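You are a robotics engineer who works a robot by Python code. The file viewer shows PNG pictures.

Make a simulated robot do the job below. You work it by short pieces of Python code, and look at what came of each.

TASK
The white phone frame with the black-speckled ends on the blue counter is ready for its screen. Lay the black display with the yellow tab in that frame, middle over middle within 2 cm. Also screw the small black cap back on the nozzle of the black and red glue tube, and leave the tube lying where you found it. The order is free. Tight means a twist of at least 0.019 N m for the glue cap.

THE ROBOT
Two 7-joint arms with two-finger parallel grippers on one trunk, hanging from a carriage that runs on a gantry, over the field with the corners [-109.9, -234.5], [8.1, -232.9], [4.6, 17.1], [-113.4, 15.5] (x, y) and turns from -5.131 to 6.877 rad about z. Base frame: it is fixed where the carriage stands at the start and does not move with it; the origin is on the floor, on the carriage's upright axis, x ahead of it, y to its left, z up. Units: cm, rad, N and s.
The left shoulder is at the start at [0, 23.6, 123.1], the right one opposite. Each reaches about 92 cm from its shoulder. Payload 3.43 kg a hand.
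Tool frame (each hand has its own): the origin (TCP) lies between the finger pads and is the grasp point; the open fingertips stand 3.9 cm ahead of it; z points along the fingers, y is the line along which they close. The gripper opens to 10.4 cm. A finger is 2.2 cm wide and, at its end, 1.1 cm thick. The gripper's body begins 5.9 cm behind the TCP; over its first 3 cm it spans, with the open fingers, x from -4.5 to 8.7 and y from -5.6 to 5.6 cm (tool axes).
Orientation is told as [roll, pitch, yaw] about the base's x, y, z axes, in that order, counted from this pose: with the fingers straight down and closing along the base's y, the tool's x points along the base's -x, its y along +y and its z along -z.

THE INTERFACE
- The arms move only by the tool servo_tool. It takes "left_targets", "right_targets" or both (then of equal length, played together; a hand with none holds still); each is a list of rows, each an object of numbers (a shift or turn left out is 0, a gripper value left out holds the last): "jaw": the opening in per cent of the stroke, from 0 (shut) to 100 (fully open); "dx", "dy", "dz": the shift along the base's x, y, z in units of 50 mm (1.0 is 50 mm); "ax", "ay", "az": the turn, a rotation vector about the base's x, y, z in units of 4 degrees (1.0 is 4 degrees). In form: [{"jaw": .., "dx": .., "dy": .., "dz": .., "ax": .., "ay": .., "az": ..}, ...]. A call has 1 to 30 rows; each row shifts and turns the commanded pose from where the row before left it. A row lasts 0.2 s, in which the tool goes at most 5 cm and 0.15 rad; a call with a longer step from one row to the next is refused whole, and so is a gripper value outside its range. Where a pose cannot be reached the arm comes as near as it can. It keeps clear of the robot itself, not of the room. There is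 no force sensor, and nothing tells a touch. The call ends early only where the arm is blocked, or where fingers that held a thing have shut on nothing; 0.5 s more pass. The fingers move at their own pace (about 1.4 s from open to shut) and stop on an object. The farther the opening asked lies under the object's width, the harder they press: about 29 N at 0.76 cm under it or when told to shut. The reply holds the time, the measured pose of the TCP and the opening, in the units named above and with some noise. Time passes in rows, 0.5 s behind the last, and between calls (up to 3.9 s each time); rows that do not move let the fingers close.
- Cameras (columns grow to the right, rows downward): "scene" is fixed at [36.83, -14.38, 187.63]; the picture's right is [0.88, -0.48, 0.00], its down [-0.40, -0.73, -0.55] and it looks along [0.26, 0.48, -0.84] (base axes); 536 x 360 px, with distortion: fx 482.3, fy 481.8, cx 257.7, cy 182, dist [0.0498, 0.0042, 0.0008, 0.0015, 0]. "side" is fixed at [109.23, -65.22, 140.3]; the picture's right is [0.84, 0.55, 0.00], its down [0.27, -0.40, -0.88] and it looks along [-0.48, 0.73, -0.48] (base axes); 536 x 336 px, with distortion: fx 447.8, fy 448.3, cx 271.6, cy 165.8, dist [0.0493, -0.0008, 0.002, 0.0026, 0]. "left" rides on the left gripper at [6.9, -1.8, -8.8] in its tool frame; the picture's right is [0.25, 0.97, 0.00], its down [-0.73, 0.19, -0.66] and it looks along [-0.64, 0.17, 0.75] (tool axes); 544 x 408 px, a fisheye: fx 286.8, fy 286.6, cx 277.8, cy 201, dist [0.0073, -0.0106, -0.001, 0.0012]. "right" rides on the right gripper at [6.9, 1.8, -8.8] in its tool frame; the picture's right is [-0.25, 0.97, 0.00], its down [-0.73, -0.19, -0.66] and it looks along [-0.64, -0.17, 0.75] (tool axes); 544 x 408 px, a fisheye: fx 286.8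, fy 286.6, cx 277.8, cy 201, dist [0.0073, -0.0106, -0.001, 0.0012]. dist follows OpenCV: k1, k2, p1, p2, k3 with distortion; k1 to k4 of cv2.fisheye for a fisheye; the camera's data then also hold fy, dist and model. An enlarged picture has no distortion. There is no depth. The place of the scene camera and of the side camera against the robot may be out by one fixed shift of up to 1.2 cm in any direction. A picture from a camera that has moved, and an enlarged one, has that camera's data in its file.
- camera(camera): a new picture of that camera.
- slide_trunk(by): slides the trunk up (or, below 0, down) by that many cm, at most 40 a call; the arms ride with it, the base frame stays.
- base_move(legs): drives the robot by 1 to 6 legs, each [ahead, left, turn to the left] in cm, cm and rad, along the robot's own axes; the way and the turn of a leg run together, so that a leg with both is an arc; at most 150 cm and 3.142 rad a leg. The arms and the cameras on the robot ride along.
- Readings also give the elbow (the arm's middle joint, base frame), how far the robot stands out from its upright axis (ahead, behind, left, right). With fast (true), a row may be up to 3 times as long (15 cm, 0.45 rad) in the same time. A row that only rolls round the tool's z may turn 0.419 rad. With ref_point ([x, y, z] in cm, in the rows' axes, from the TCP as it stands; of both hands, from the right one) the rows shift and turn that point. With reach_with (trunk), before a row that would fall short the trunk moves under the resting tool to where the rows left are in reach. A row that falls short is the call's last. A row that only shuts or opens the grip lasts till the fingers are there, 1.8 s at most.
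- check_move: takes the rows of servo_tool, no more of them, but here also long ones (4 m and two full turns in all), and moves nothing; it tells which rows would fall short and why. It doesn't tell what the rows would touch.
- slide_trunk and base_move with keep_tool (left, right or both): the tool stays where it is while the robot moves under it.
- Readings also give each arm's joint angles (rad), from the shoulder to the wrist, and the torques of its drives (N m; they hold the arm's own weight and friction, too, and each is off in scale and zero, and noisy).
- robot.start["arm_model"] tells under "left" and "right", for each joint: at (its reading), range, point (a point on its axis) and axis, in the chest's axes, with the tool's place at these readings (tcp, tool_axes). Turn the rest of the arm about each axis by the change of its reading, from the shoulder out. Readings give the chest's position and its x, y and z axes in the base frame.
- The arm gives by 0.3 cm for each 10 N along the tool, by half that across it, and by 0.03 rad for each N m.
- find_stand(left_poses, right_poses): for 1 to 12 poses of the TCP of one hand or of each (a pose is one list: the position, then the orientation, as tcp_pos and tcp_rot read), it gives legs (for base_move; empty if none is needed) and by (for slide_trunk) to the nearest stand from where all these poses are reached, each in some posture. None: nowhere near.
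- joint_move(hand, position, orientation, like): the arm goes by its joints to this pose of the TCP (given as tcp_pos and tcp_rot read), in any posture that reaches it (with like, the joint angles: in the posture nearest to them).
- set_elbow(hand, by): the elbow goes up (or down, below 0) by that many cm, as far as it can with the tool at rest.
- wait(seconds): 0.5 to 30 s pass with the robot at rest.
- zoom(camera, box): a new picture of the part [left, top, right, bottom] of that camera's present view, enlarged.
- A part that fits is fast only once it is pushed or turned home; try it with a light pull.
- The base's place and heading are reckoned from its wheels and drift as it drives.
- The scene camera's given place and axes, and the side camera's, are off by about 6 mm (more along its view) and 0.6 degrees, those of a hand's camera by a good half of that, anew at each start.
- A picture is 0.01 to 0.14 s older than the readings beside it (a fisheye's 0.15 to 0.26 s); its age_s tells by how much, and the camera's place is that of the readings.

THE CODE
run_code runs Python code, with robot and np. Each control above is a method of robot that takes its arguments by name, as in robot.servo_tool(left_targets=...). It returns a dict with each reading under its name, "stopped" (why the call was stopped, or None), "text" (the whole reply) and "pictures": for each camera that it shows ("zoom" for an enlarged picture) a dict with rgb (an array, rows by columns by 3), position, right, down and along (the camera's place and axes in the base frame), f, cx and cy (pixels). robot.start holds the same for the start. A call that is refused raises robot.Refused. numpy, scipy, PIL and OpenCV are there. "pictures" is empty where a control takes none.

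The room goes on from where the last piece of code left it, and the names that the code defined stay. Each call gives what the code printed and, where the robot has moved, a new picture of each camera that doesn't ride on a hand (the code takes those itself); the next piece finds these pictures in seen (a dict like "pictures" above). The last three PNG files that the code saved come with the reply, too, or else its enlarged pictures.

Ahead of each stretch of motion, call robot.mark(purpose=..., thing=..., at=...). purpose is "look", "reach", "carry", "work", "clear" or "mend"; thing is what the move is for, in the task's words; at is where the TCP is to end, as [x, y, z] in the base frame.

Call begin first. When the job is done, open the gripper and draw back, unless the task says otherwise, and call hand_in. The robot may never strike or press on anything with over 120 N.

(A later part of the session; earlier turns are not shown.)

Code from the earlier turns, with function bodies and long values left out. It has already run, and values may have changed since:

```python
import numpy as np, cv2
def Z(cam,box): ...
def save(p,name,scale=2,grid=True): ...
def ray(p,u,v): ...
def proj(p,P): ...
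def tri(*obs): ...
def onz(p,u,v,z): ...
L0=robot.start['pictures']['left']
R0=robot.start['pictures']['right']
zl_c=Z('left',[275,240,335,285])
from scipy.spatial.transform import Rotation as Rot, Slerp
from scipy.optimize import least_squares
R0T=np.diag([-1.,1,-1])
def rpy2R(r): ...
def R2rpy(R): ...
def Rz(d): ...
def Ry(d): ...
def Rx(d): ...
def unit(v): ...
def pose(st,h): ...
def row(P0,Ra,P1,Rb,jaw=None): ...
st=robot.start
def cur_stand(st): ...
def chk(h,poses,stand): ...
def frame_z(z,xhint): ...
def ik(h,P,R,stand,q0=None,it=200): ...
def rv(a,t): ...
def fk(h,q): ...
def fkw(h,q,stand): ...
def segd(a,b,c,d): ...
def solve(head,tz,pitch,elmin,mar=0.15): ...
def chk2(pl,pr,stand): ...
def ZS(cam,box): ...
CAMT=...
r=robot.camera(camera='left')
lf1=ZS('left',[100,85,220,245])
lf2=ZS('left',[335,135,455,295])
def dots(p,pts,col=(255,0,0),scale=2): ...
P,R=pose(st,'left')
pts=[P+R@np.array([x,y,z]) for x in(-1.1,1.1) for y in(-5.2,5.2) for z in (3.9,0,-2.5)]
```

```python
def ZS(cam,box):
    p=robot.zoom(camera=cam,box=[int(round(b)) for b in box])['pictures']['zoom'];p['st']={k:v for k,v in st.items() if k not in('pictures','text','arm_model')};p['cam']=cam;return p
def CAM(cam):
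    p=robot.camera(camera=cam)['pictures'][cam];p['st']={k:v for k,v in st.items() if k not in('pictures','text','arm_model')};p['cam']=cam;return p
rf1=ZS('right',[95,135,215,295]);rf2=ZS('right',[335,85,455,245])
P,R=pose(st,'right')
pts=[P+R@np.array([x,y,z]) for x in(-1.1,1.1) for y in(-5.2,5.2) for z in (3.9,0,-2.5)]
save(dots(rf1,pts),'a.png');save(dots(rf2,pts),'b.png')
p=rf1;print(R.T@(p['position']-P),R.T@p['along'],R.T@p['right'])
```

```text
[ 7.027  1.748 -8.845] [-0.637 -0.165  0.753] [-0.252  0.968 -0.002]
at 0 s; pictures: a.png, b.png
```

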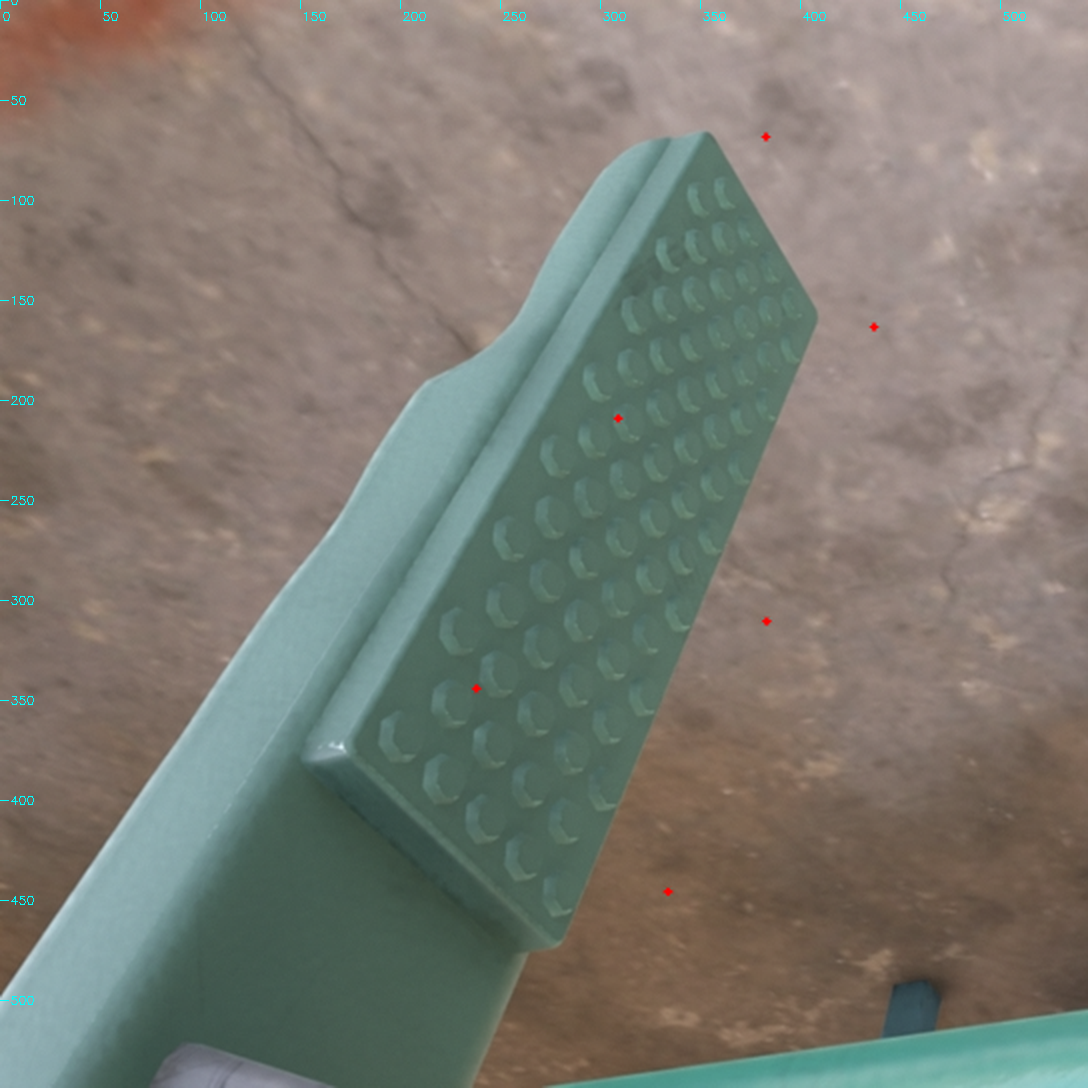

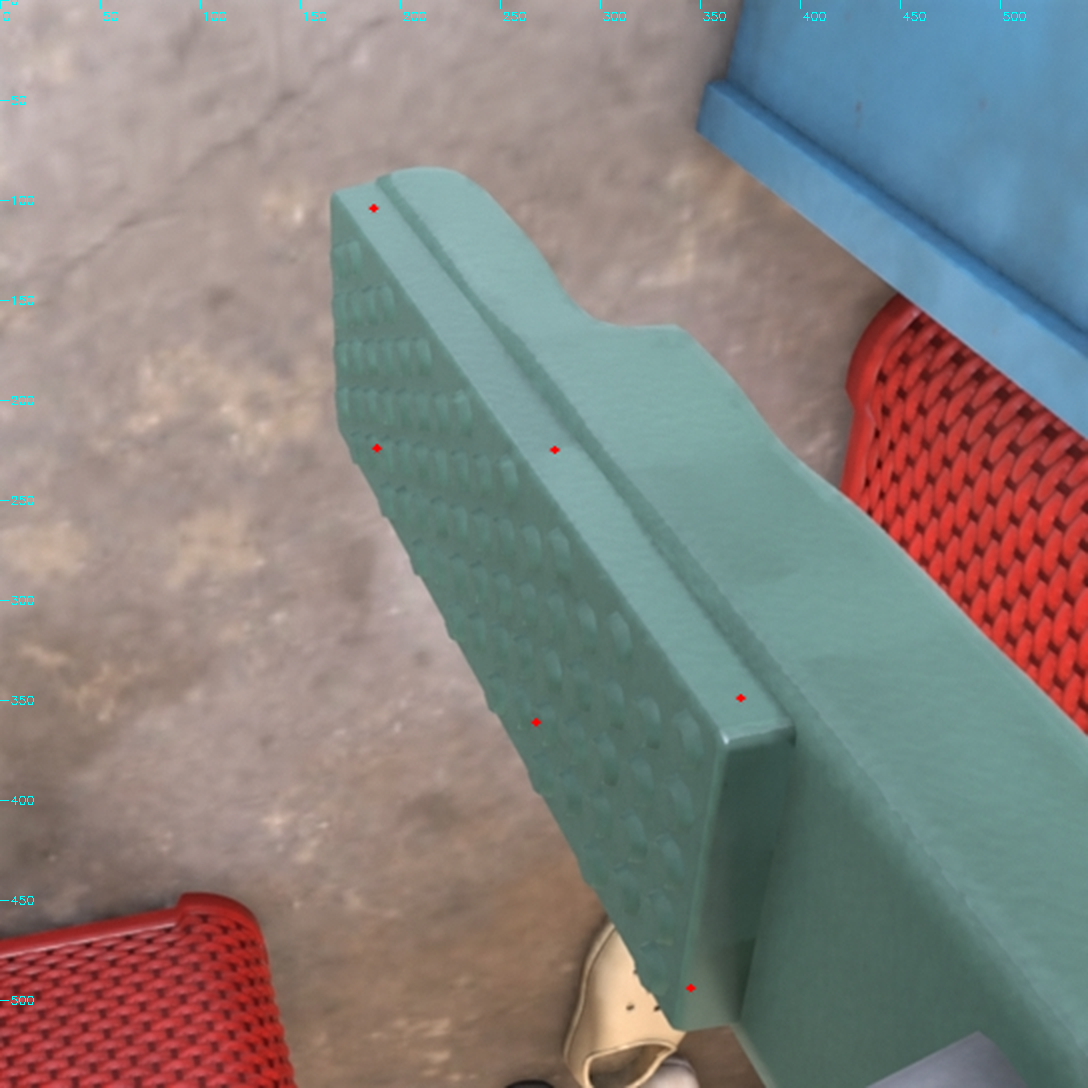

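```python
def h2(x,y,s=2): return ((x+0.5)/s-0.5,(y+0.5)/s-0.5)
def nrm(p,u,v):
    o,d=ray(p,u,v);c=np.linalg.solve(np.array([p['right'],p['down'],p['along']]).T,d);return c/np.linalg.norm(c)
obsP={'left':[(lf1,-1,[(737,193),(731,430),(341,718),(396,1012)]),(lf2,1,[(382,119),(274,308),(711,735),(519,926)])],
      'right':[(rf1,-1,[(709,130),(819,318),(345,752),(558,945)]),(rf2,1,[(331,194),(337,430),(724,738),(674,1031)])]}
def camR(p): return Rot.from_matrix(np.array([p['right'],p['down'],p['along']]).T).as_matrix()
NOM={h:(CAMT[h][0],Rot.from_matrix(CAMT[h][1].T).as_matrix()) for h in CAMT}
def f(x):
    r=[]
    hw,zt,hy=x[12:15]
    for k,h in enumerate(('left','right')):
        c=NOM[h][0]+x[6*k:6*k+3];Rc=Rot.from_rotvec(x[6*k+3:6*k+6]).as_matrix()@NOM[h][1]
        for p,s,uv in obsP[h]:
            for (u,v),X in zip(uv,[(hw,s*hy,3.9),(-hw,s*hy,3.9),(hw,s*hy,zt),(-hw,s*hy,zt)]):
                d=unit(Rc.T@(np.array(X)-c));r+=list((d-nrm(p,*h2(u,v)))/0.001)
        r+=list(x[6*k:6*k+3]/0.3)+list(x[6*k+3:6*k+6]/0.007)
    r+=[(hw-1.1)/0.1,(hy-5.2)/0.03]
    return np.array(r)
s=least_squares(f,np.r_[np.zeros(12),1.1,-2.7,5.2]);print(s.x,np.abs(s.fun).max(),s.cost)
print(np.sqrt(np.diag(np.linalg.inv(s.jac.T@s.jac))))
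CAL={h:(NOM[h][0]+s.x[6*k:6*k+3],Rot.from_rotvec(s.x[6*k+3:6*k+6]).as_matrix()@NOM[h][1]) for k,h in enumerate(('left','right'))}
print(CAL)
# finger profile from right camera: silhouette on the +x face
def toolray(h,p,u,v): c,Rc=CAL[h];return c,Rc@nrm(p,u,v)
for uv in [(331,194),(378,180),(460,174),(520,235),(590,318),(682,328),(790,450),(860,520),(1080,810)]:
    c,d=toolray('right',rf2,*h2(*uv));print(uv,c+d*(1.0-c[0])/d[0])
```

```text
[-0.081 -0.074 -0.122  0.005  0.005 -0.002 -0.231  0.315  0.103 -0.005  0.005  0.002  1.055 -2.914  5.203] 3.675675738955664 29.040275773673187
[0.041 0.03  0.072 0.002 0.002 0.002 0.04  0.029 0.071 0.001 0.002 0.002 0.007 0.039 0.028]
{'left': (array([ 6.819, -1.874, -8.922]), array([[ 0.253, -0.73 , -0.635],
       [ 0.967,  0.192,  0.165],
       [ 0.002, -0.656,  0.755]])), 'right': (array([ 6.669,  2.115, -8.697]), array([[-0.254, -0.73 , -0.634],
       [ 0.967, -0.193, -0.165],
       [-0.002, -0.656,  0.755]]))}
(331, 194) [1.    5.233 4.002]
(378, 180) [1.    5.604 4.043]
(460, 174) [1.    6.145 3.788]
(520, 235) [1.    6.172 2.567]
(590, 318) [1.    6.143 1.206]
(682, 328) [1.    6.551 0.828]
(790, 450) [ 1.     6.494 -0.701]
(860, 520) [ 1.     6.499 -1.444]
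(1080, 810) [ 1.     6.29  -3.667]
at 0 s; pictures: none, as the robot has not moved
```

```python
from scipy.interpolate import CubicSpline
def brief(r):
    print('t',r.get('clock'),'stopped',r['stopped'])
    for h in('left','right'):
        print(h,r[h+'_tcp_pos'],r[h+'_tcp_rot'],'w',r[h+'_grip_width'],'q',r[h+'_joint angles'],'tq',r[h+'_joint torques'],'elb',r[h+'_elbow'])
    print('chest',r['chest position'],r['robot x, y, heading'])
def bez(ctrl,s):
    c=[np.array(p,float) for p in ctrl]
    while len(c)>1:c=[a*(1-s)+b*s for a,b in zip(c[:-1],c[1:])]
    return c[0]
def ease(n,ramp=0.3):
    t=(np.arange(n)+0.5)/n;v=np.minimum(1,np.minimum(t,1-t)/ramp);v=np.sin(v*np.pi/2);return np.r_[0,np.cumsum(v)/v.sum()]
def path(ctrl,Ra,Rb,n,rot=(0,1)):
    ss=np.linspace(0,1,200);pts=np.array([bez(ctrl,s) for s in ss]);L=np.r_[0,np.cumsum(np.linalg.norm(np.diff(pts,axis=0),axis=1))]
    w=Rot.from_matrix(Rb@Ra.T).as_rotvec();out=[]
    for e in ease(n):
        s=np.interp(e*L[-1],L,ss) if L[-1]>1e-6 else e
        k=np.clip((e-rot[0])/(rot[1]-rot[0]),0,1)
        out.append((bez(ctrl,s),Rot.from_rotvec(w*k).as_matrix()@Ra))
    return out
def rows_of(ps,jaw=None):
    return [row(*a,*b,jaw) for a,b in zip(ps[:-1],ps[1:])]
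def maxstep(rows): return max(5*np.linalg.norm([r.get(k,0) for k in('dx','dy','dz')]) for r in rows),max(np.radians(4)*np.linalg.norm([r.get(k,0) for k in('ax','ay','az')]) for r in rows)
LOG=[]
def go(**kw):
    global st
    st=robot.servo_tool(**kw);LOG.append({k:v for k,v in st.items() if k!='pictures'});brief(st);return st
robot.mark(purpose='reach',thing='small black cap',at=[64,59,80.3])
st=robot.base_move(legs=[[4.0,11,0]]);brief(st);print(st['text'])
LA=CAM('left')
u,v=proj(LA,[64,59,77])[0];LAz=ZS('left',[u-45,v-34,u+45,v+34])
if st['stopped'] is None:
    P,R=pose(st,'left')
    ps=path([P,[58,58.8,98],[64,59,88]],R,R0T,11)
    rows=rows_of(ps,32);print(maxstep(rows),robot.check_move(left_targets=rows)['text'])
    go(left_targets=rows)
    LB=CAM('left');u,v=proj(LB,[64,59,77])[0];LBz=ZS('left',[u-45,v-45,u+45,v+45])
    save(LAz,'a.png');save(LB,'b.png');save(LBz,'c.png')
```

```text
t 1.6 stopped None
left [36.8, 57.52, 97.7] [0.003, -0.004, -0.001] w 10.38 q [0.62, -0.702, 1.66, 1.107, 1.847, 2.861, 1.227] tq [0.56, 9.51, 17.85, 9.81, 0.02, -0.01, 0.0] elb [8.26, 37.15, 104.42]
right [66.25, -28.76, 94.71] [-0.001, 0.001, -0.001] w 10.39 q [0.25, 0.949, -0.106, 1.108, 2.121, 2.548, 1.869] tq [1.28, 30.2, 19.93, 12.75, -0.16, -0.05, 0.22] elb [31.01, -19.59, 105.94]
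chest [4.17, 10.8, 123.11] [3.77, 10.64, -0.002]
clock: 1.6
left_tcp_pos: [36.8, 57.52, 97.7]
left_tcp_rot: [0.003, -0.004, -0.001]
left_grip_width: 10.38
left_joint angles: [0.62, -0.702, 1.66, 1.107, 1.847, 2.861, 1.227]
left_joint torques: [0.56, 9.51, 17.85, 9.81, 0.02, -0.01, 0.0]
left_elbow: [8.26, 37.15, 104.42]
right_tcp_pos: [66.25, -28.76, 94.71]
right_tcp_rot: [-0.001, 0.001, -0.001]
right_grip_width: 10.39
right_joint angles: [0.25, 0.949, -0.106, 1.108, 2.121, 2.548, 1.869]
right_joint torques: [1.28, 30.2, 19.93, 12.75, -0.16, -0.05, 0.22]
right_elbow: [31.01, -19.59, 105.94]
trunk travel left (down, up): [-24.4, 39.6]
robot x, y, heading: [3.77, 10.64, -0.002]
stands out: [67.9, 17.5, 53.5, 46.0]
chest position: [4.17, 10.8, 123.11]
chest axes: [[1.0, -0.0015, 0.0002], [0.0015, 1.0, 0.0004], [-0.0002, -0.0004, 1.0]]
(np.float64(3.4984785087902255), np.float64(0.0005901662344154377)) every row is in reach
t 4.2 stopped None
left [63.82, 59.07, 87.9] [-0.001, 0.002, 0.0] w 3.36 q [0.393, 0.695, 0.496, 0.511, 2.419, 2.107, 2.028] tq [0.32, 21.59, 18.02, 11.11, 0.11, 0.08, -0.01] elb [28.92, 44.6, 108.15]
right [66.22, -28.79, 94.7] [-0.001, 0.001, -0.001] w 10.39 q [0.25, 0.949, -0.105, 1.108, 2.119, 2.55, 1.868] tq [1.29, 30.1, 19.66, 12.97, -0.05, -0.02, 0.2] elb [31.32, -20.01, 105.91]
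chest [4.17, 10.81, 123.07] [3.78, 10.68, -0.002]
at 4 s; pictures: scene, side, a.png, b.png, c.png
```

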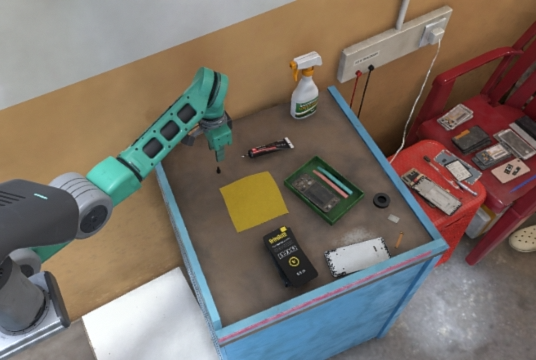

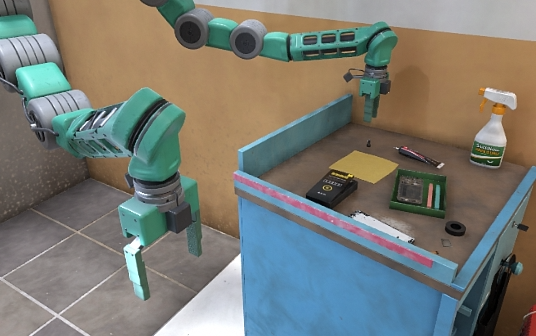

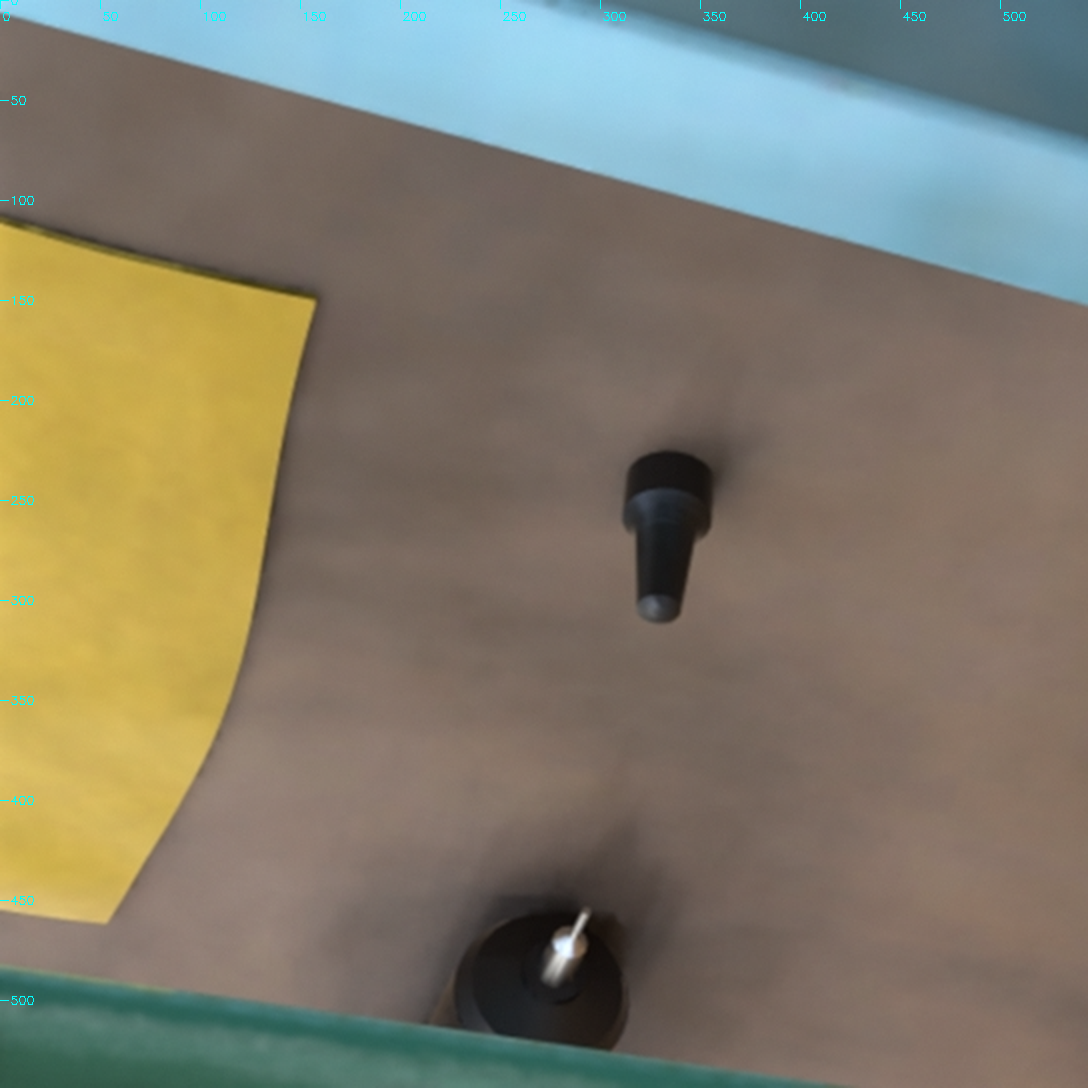

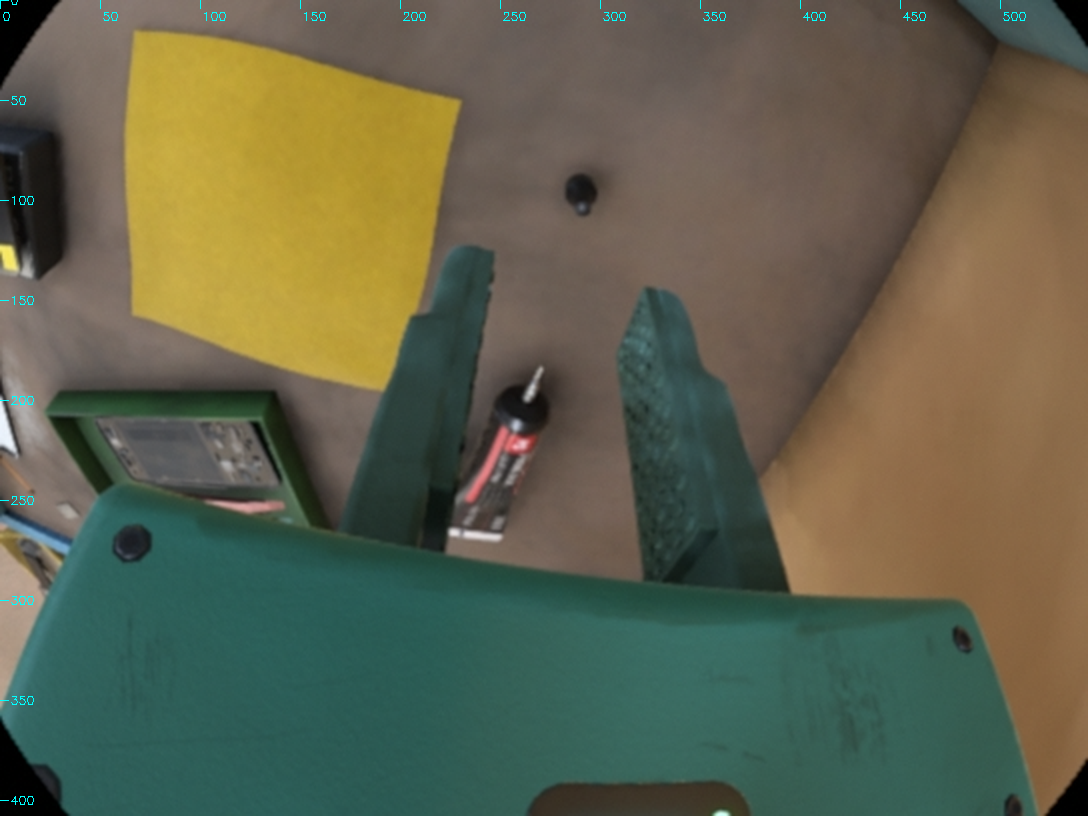

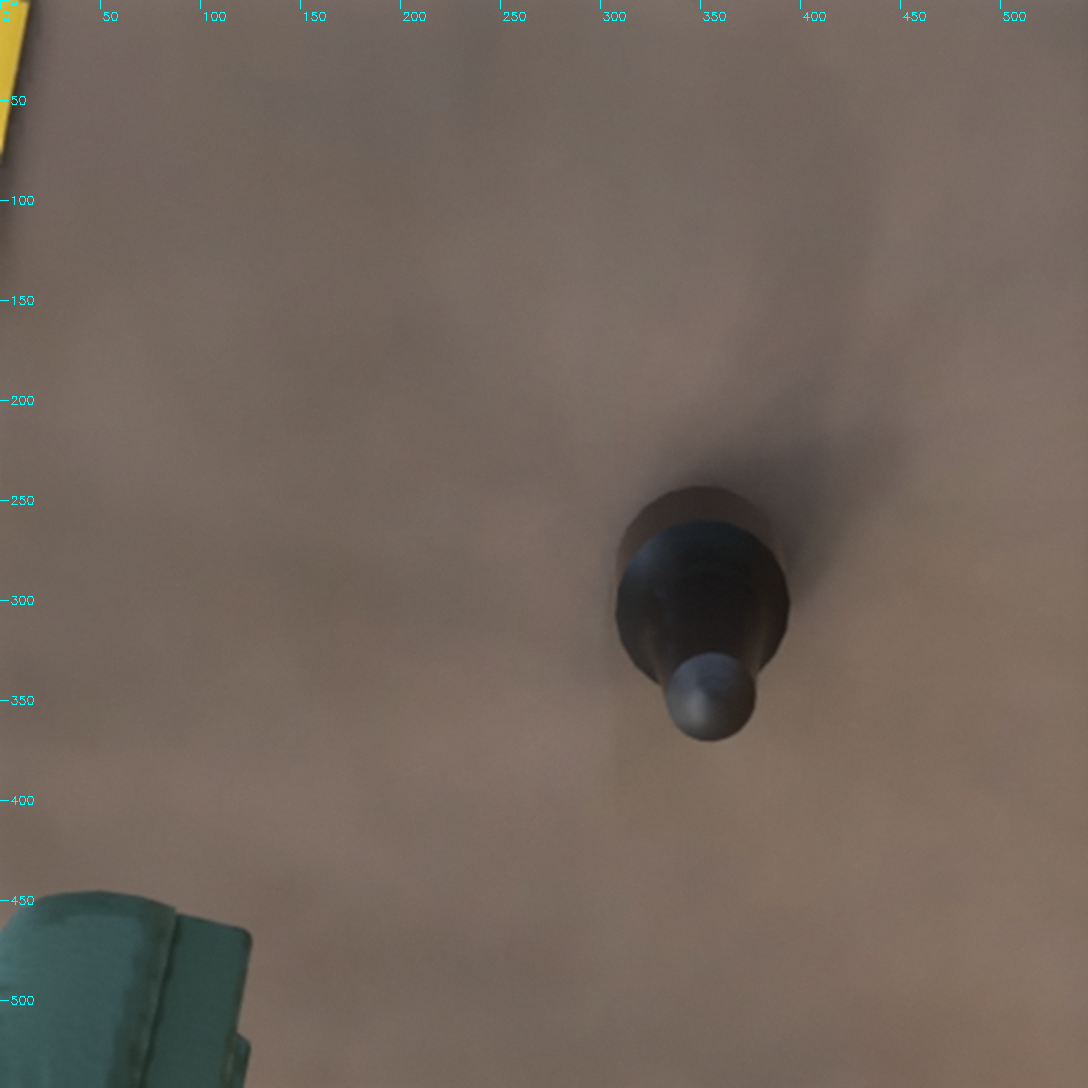

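```python
for p in (L0,zl_c,lf1,lf2): p['st']=robot.start;p['cam']='left'
for p in (L0,LA,LAz,LB,LBz):
    P,R=pose(p['st'],'left');print(R.T@(p['position']-P),Rot.from_matrix(R.T@camR(p)@NOM['left'][1].T).as_rotvec(), fkw('left',p['st']['left_joint angles'],cur_stand(p['st']))[0]-P)
RB=CAM('right');R0['st']=robot.start;R0['cam']='right'
for p in (R0,RB):
    P,R=pose(p['st'],'right');print(R.T@(p['position']-P),Rot.from_matrix(R.T@camR(p)@NOM['right'][1].T).as_rotvec(), fkw('right',p['st']['right_joint angles'],cur_stand(p['st']))[0]-P)
def cal(p):
    h=p['cam'];P,R=pose(p['st'],h);c,Rc=CAL[h];q=dict(p);q['position']=P+R@c;W=R@Rc;q['right'],q['down'],q['along']=W.T;return q
for g in (lambda p:p,cal):
    print('cap top',tri((g(zl_c),*h2(553,623)),(g(LAz),*h2(659,609)),(g(LBz),*h2(711,697))),tri((g(LAz),*h2(659,609)),(g(LBz),*h2(711,697))))
    print('cap shoulder',tri((g(LAz),*h2(667,518)),(g(LBz),*h2(703,606))))
    print('cap base',tri((g(LAz),*h2(670,478)),(g(LBz),*h2(700,570))))
    print('cloth',tri((g(LAz),*h2(317,298)),(g(LB),*h2(461,100))))
    print('needle',tri((g(LAz),*h2(587,911)),(g(LB),*h2(541,367))))
LBt=ZS('left',[200,175,304,279]);LBf=ZS('left',[215,100,355,240])
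P,R=pose(st,'left')
pts=[P+R@np.array([x,y,z]) for x in(-1.055,1.055) for y in(-1.67,1.67) for z in (3.9,-2.914)]
save(LBt,'a.png');save(dots(cal(LBf),pts),'b.png')
sB=ZS('side',[330,100,420,157]);save(sB,'c.png')
```

```text
[ 6.767 -1.907 -8.723] [ 0.003  0.006 -0.002] [ 0.068 -0.229 -0.019]
[ 6.833 -1.71  -8.863] [0.003 0.003 0.001] [-0.011  0.032 -0.049]
[ 6.833 -1.71  -8.863] [0.003 0.003 0.001] [-0.011  0.032 -0.049]
[ 6.738 -1.789 -8.795] [ 0.001  0.004 -0.001] [ 0.038 -0.023 -0.   ]
[ 6.738 -1.789 -8.795] [ 0.001  0.004 -0.001] [ 0.038 -0.023 -0.   ]
[ 7.027  1.748 -8.845] [-0.003  0.002  0.   ] [-0.029 -0.137 -0.109]
[ 6.941  1.864 -8.975] [-0.005  0.003  0.001] [-0.039  0.069  0.082]
cap top (array([64.29, 60.3 , 77.46]), [0.21, 0.3, 0.13]) (array([64.07, 60.26, 77.95]), [0.15, 0.15])
cap shoulder (array([64.06, 60.26, 76.37]), [0.15, 0.15])
cap base (array([64.07, 60.26, 75.63]), [0.14, 0.14])
cloth (array([61.67, 55.13, 75.79]), [0.12, 0.12])
needle (array([71.25, 60.53, 77.8 ]), [0.18, 0.18])
cap top (array([64.12, 60.18, 77.69]), [0.13, 0.19, 0.16]) (array([64.02, 60.13, 77.94]), [0.15, 0.15])
cap shoulder (array([64.01, 60.13, 76.36]), [0.15, 0.15])
cap base (array([64.02, 60.13, 75.62]), [0.14, 0.14])
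cloth (array([61.6 , 54.98, 75.82]), [0.14, 0.14])
needle (array([71.31, 60.43, 77.7 ]), [0.19, 0.19])
at 4 s; pictures: a.png, b.png, c.png
```

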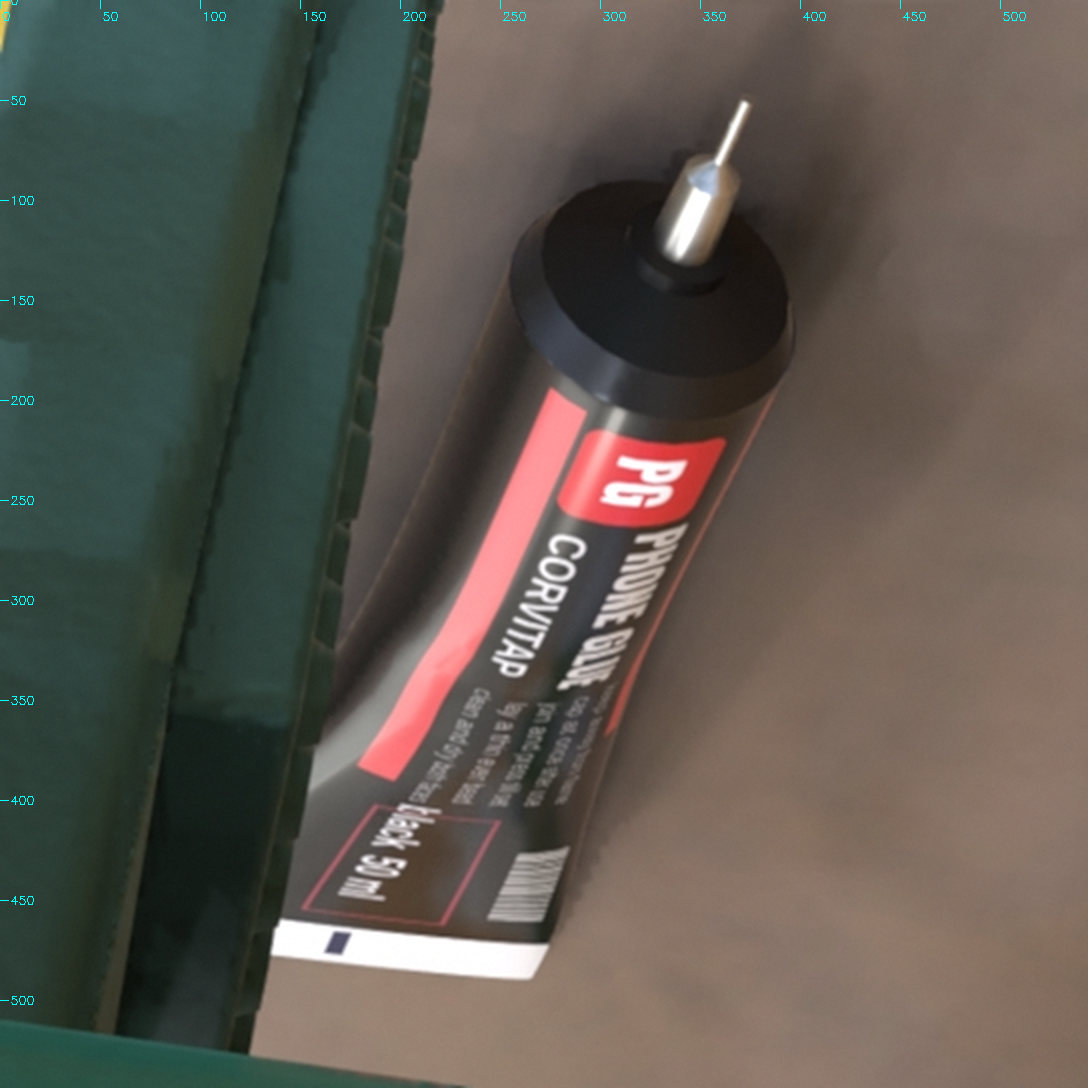

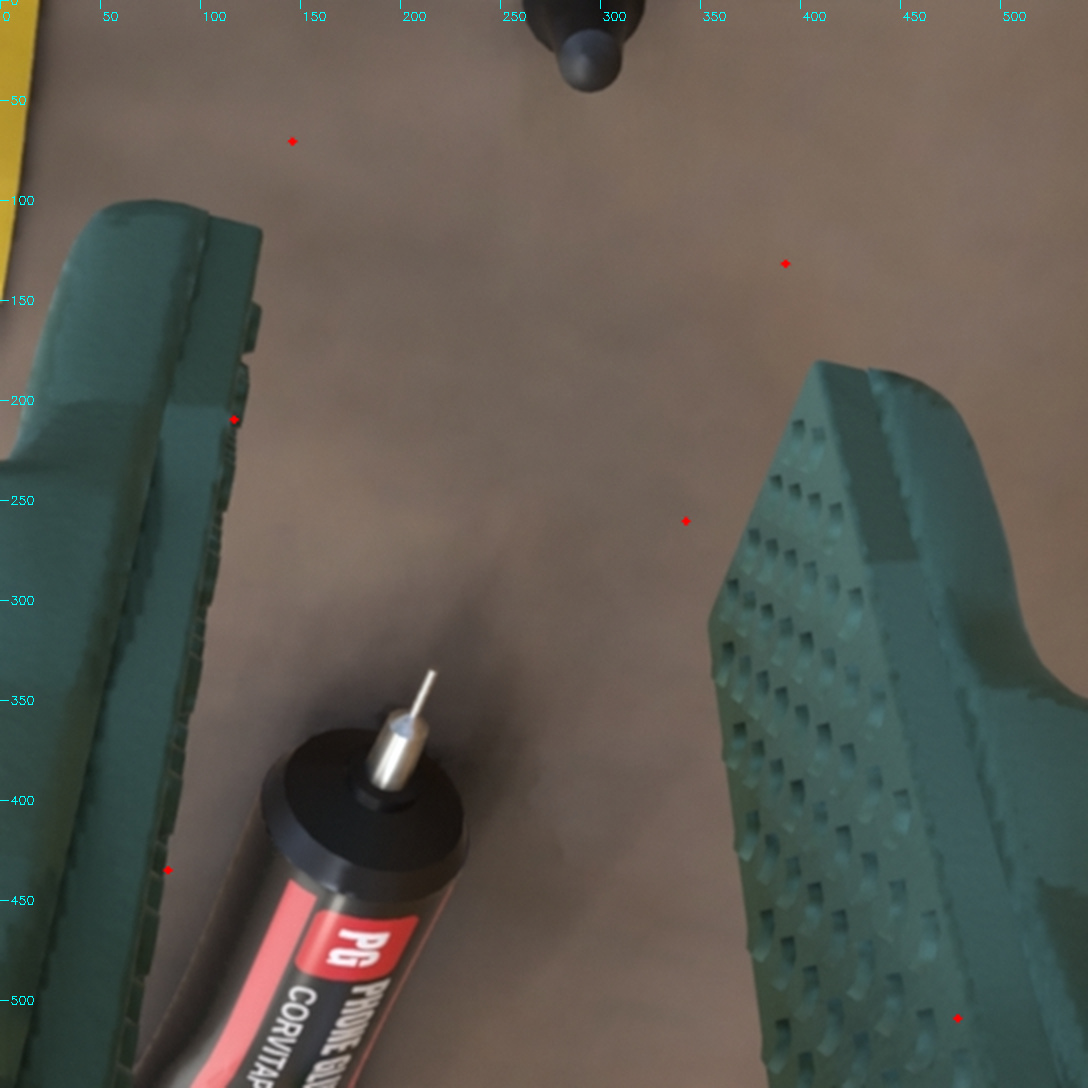

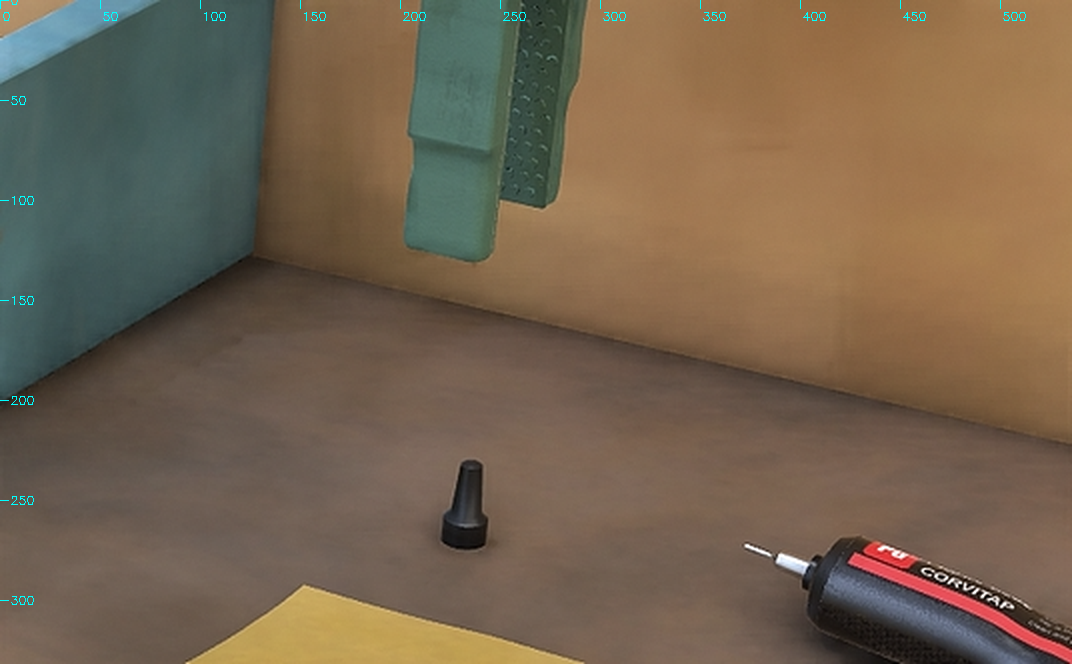

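```python
for uv,x in [((264,229),1.055),((817,359),1.055),((707,622),-1.055)]:
    c,d=toolray('left',LBf,*h2(*uv));print(uv,c+d*(x-c[0])/d[0])
for uv,x in [((702,531),1.055)]:
    c,d=toolray('left',LB,*h2(*uv));print(uv,c+d*(x-c[0])/d[0])
# repeated readings without motion
r=robot.check_move(left_targets=[{'dz':0}]);print(r.keys())
for i in range(3):
    p=robot.camera(camera='left')['pictures']['left'];print(p['position'],p['along'])
sB2=ZS('side',[310,50,430,125]);save(sB2,'a.png')
cB=ZS('scene',[175,122,265,182]);save(cB,'b.png')
```

```text
(264, 229) [ 1.055 -1.745  2.615]
(817, 359) [1.055 1.74  2.654]
(707, 622) [-1.055  1.734  2.677]
(702, 531) [ 1.055  1.761 -4.215]
dict_keys(['stopped', 'text', 'every row is in reach', 'pictures'])
[57.1  57.29 96.71] [ 0.634  0.166 -0.755]
[57.1  57.29 96.71] [ 0.634  0.166 -0.755]
[57.1  57.29 96.71] [ 0.634  0.166 -0.755]
at 4 s; pictures: scene, side, a.png, b.png
```

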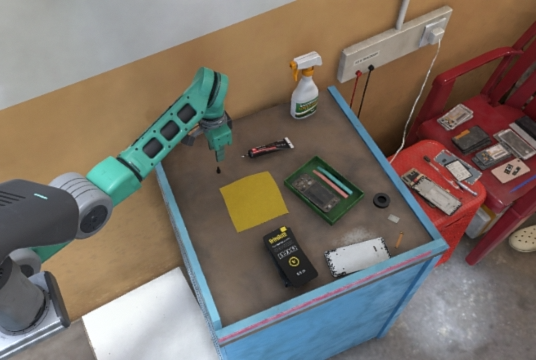

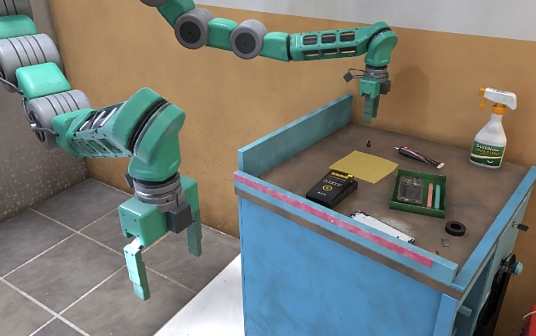

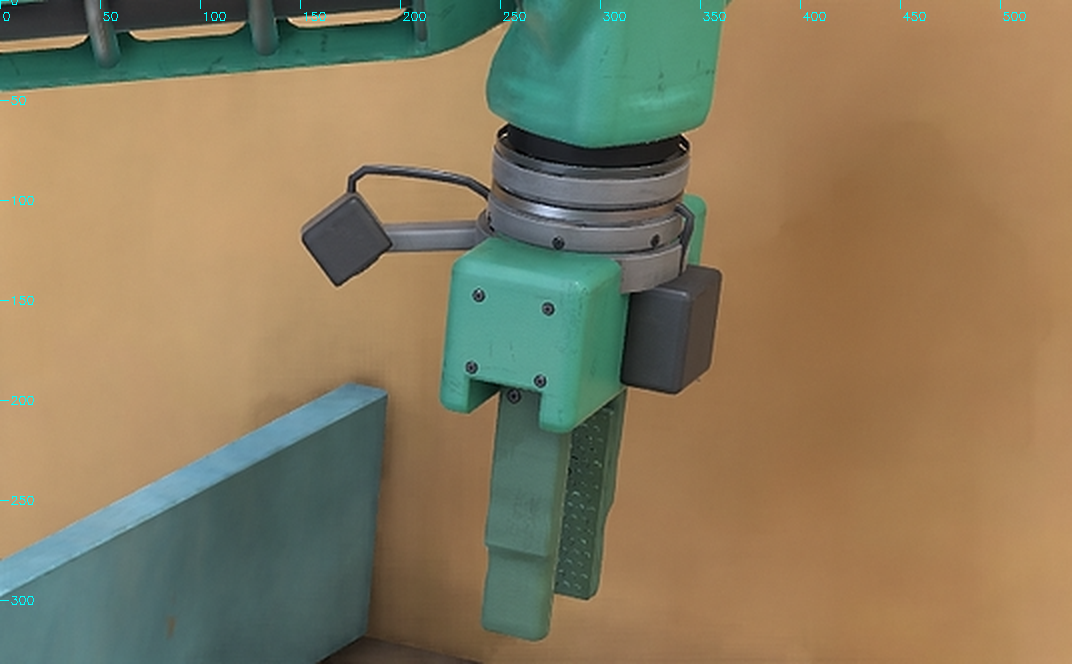

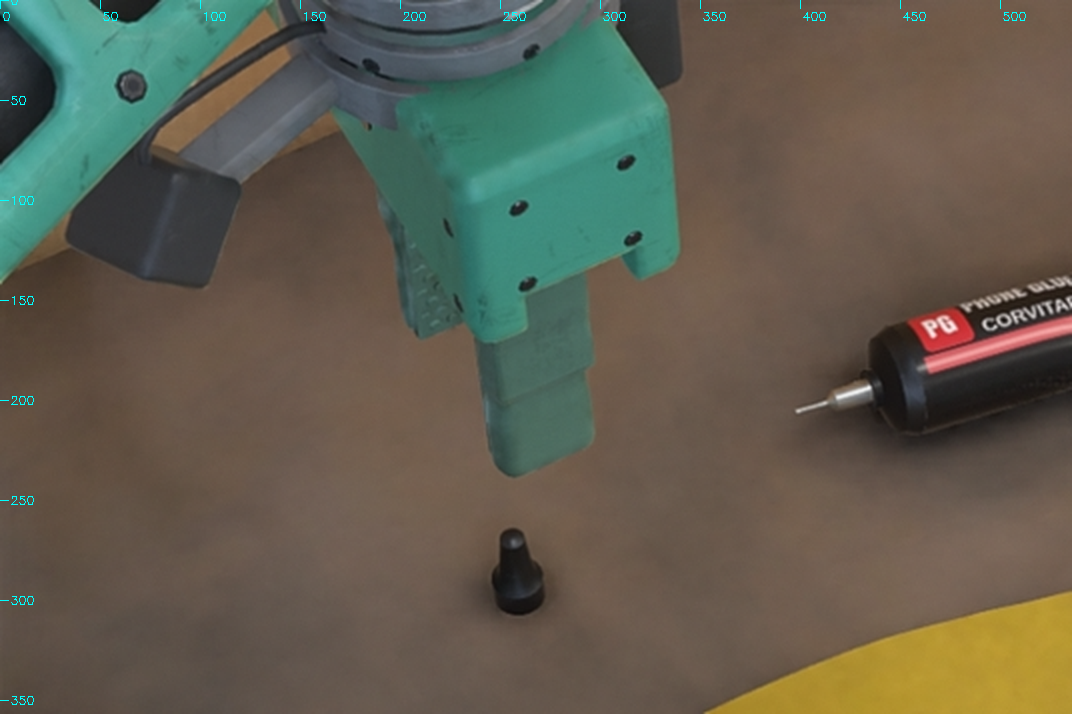

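```python
def shifted(p,X,u,v):
    q=dict(p);uv=proj(p,X)[0];q['cx']=p['cx']+u-uv[0];q['cy']=p['cy']+v-uv[1];print('shift px',u-uv[0],v-uv[1]);return q
P,R=pose(st,'left')
sBc=shifted(sB,P+R@np.array([-1.055,1.74,2.65]),*h2(545,208))
cBc=shifted(cB,P+R@np.array([1.055,1.74,2.65]),*h2(421,339))
print('base',tri((sBc,*h2(464,539.5)),(cal(LBz),*h2(700,570))),tri((sBc,*h2(464,539.5)),(cBc,*h2(520,595))))
print('top',tri((sBc,*h2(472,465)),(cal(LBz),*h2(711,697))),tri((sBc,*h2(472,465)),(cBc,*h2(513,539))))
print('needle',tri((sBc,*h2(743,545)),(cal(LBt),*h2(745,102))),tri((sBc,*h2(743,545)),(cBc,*h2(796,412))))
print('cloth',tri((sBc,*h2(304,585)),(cal(LB),*h2(461,100))))
print(onz(cal(LBz),*h2(616,606),76.4),onz(cal(LBz),*h2(790,604),76.4))
```

```text
shift px 1.9020336392314903 -8.698926855923219
shift px 15.042267541967647 23.796784816383223
base (array([64.03, 59.98, 75.46]), [0.04, 0.04]) (array([64.01, 59.94, 75.46]), [0.0, 0.0])
top (array([64.04, 59.98, 77.75]), [0.06, 0.06]) (array([64.  , 59.94, 77.75]), [0.01, 0.01])
needle (array([71.67, 60.33, 77.28]), [0.06, 0.06]) (array([71.67, 60.34, 77.27]), [0.05, 0.05])
cloth (array([61.61, 54.78, 75.58]), [0.07, 0.07])
[64.15 59.39 76.4 ] [63.83 60.55 76.4 ]
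at 4 s; pictures: none, as the robot has not moved
```

```python
robot.mark(purpose='reach',thing='small black cap',at=[64.02,59.96,78.0])
P,R=pose(st,'left')
ps=path([P,[64.02,59.96,85],[64.02,59.96,83],[64.02,59.96,79.0]],R,R,7)
go(left_targets=rows_of(ps,21))
LC=ZS('left',[232,100,336,204])
P,R=pose(st,'left');w=st['left_grip_width']/2+0.05
pts=[P+R@np.array([x,y,2.43]) for x in(-1.055,1.055) for y in(-w,w)]+[[*P[:2],75.47],[*P[:2],77.76]]
save(dots(cal(LC),pts),'a.png')
sC=ZS('side',[340,125,400,163]);save(sC,'b.png')
```

```text
t 6.0 stopped None
left [64.09, 59.98, 79.06] [-0.001, 0.003, 0.0] w 2.15 q [0.405, 0.841, 0.208, 0.435, 2.581, 1.794, 2.178] tq [0.21, 23.75, 17.82, 10.86, 0.06, 0.04, -0.03] elb [30.21, 45.4, 107.53]
right [66.22, -28.79, 94.7] [-0.001, 0.001, -0.001] w 10.39 q [0.25, 0.949, -0.105, 1.108, 2.119, 2.55, 1.868] tq [1.55, 30.42, 20.43, 13.16, -0.08, -0.05, 0.22] elb [31.32, -20.01, 105.91]
chest [4.16, 10.8, 123.07] [3.78, 10.68, -0.002]
at 6 s; pictures: scene, side, a.png, b.png
```

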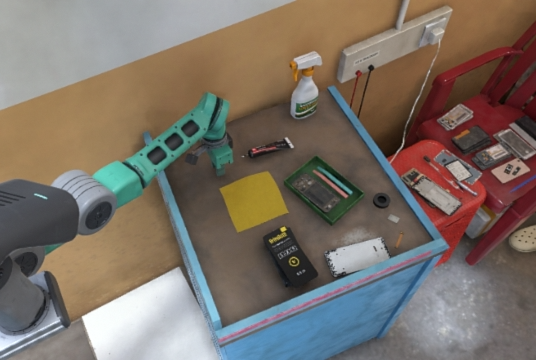

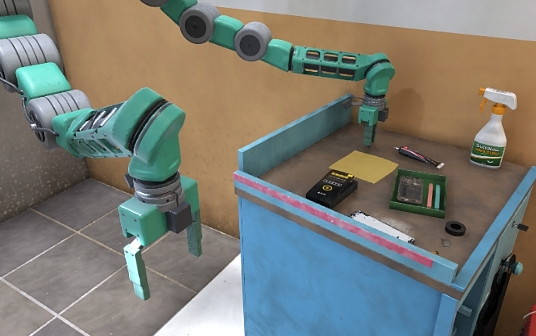

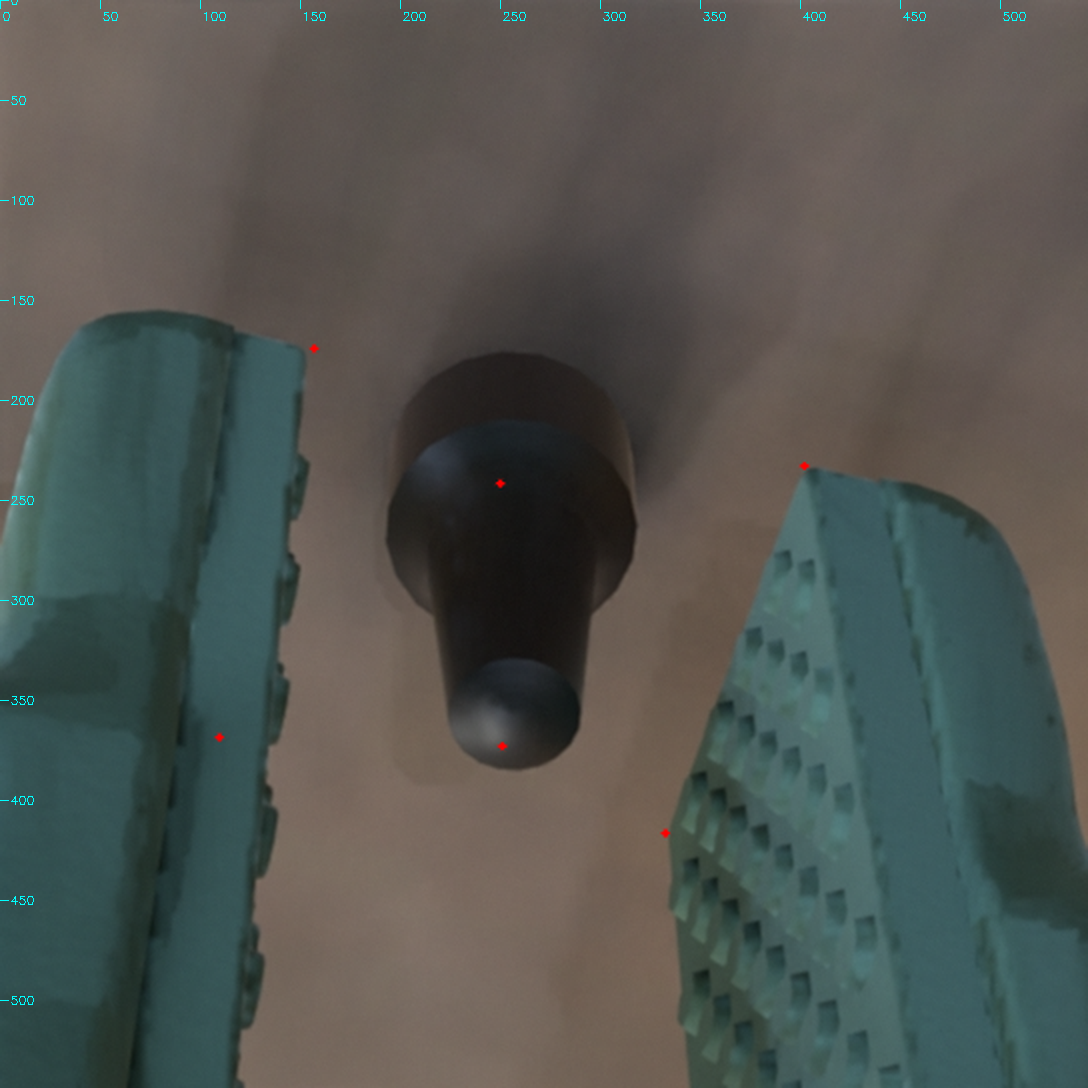

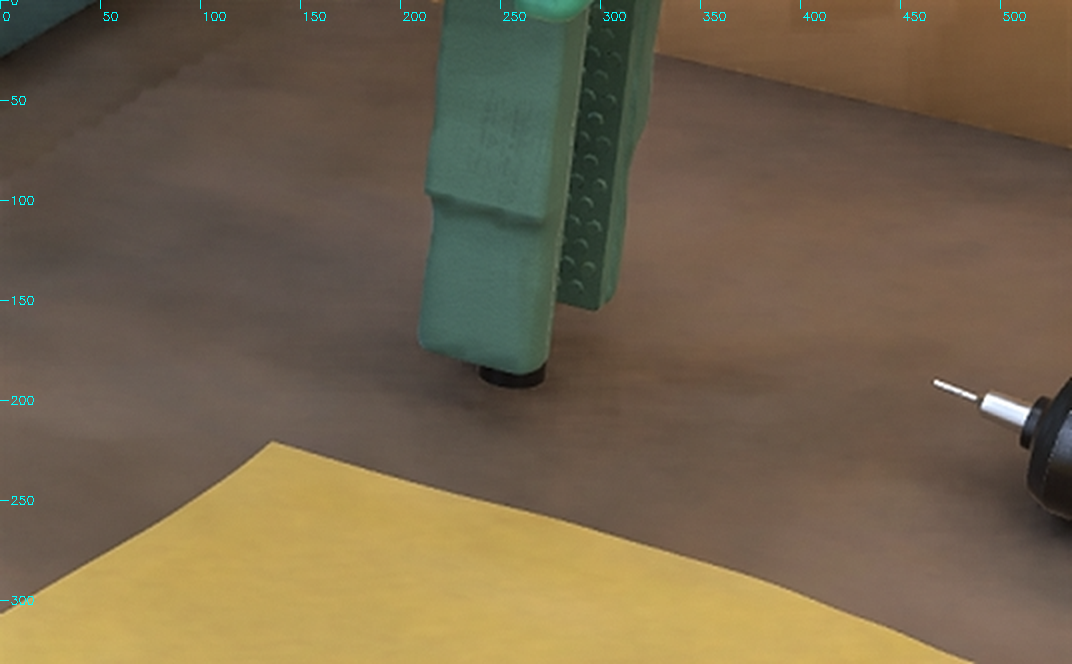

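```python
P,R=pose(st,'left')
sCc=shifted(sC,P+R@np.array([-1.055,1.14,2.42]),*h2(598,310))
for nm,X in (('base',tri((sCc,*h2(512,374)),(cal(LC),*h2(515,460)))),):
    print(nm,X,R.T@(X[0]-P))
for uv,z in (((515,460),75.47),((511,530),76.22),((515,714),77.76)):
    X=onz(cal(LC),*h2(*uv),z);print(X,R.T@(X-P))
print(np.linalg.norm(onz(cal(LC),*h2(386,533),76.22)-onz(cal(LC),*h2(637,527),76.22)))
print(fkw('left',st['left_joint angles'],cur_stand(st))[0])
```

```text
shift px 0.6115407537870396 -11.017261282834681
base (array([64.  , 60.05, 75.45]), [0.04, 0.04]) [0.079 0.074 3.61 ]
[63.95 60.02 75.47] [0.129 0.044 3.59 ]
[63.91 59.98 76.22] [0.171 0.003 2.841]
[63.92 59.99 77.76] [0.166 0.011 1.3  ]
1.1800423721205893
[64.039 59.95  79.03 ]
at 6 s; pictures: none, as the robot has not moved
```

```python
go(left_targets=[dict(dx=-0.08/5,dy=0.02/5,dz=-0.5/5,jaw=17),dict(dx=-0.05/5,dy=0.02/5,dz=-0.42/5),dict(dz=-0.2/5),dict(dz=0),dict(jaw=8.2),dict(dz=0)])
print(st['text'][-300:])
LD=ZS('left',[232,100,336,204])
P,R=pose(st,'left');w=st['left_grip_width']/2+0.06
pts=[P+R@np.array([x,y,2.24]) for x in(-1.055,1.055) for y in(-w,w)]+[[*P[:2],75.47],[*P[:2],77.76]]
save(dots(cal(LD),pts),'a.png')
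sD=ZS('side',[340,125,400,163]);save(sD,'b.png')
```

```text
t 8.8 stopped None
left [63.97, 59.85, 77.96] [-0.001, 0.003, 0.0] w 1.06 q [0.405, 0.86, 0.171, 0.421, 2.601, 1.752, 2.197] tq [0.15, 23.71, 17.06, 10.17, 0.0, -0.02, -0.04] elb [30.29, 45.49, 107.55]
right [66.23, -28.79, 94.7] [-0.001, 0.001, -0.001] w 10.39 q [0.25, 0.949, -0.105, 1.108, 2.119, 2.55, 1.868] tq [1.28, 30.3, 19.94, 12.61, -0.11, 0.03, 0.19] elb [31.32, -20.01, 105.91]
chest [4.16, 10.8, 123.07] [3.79, 10.68, -0.002]
5.91]
left joints allow a turn about the tool's z of: [5.236, -0.698]
trunk travel left (down, up): [-24.4, 39.6]
robot x, y, heading: [3.79, 10.68, -0.002]
stands out: [67.9, 9.8, 55.4, 46.0]
chest position: [4.16, 10.8, 123.07]
chest axes: [[1.0, -0.0017, 0.0], [0.0017, 1.0, 0.0], [0.0, 0.0, 1.0]]
at 9 s; pictures: scene, side, a.png, b.png
```

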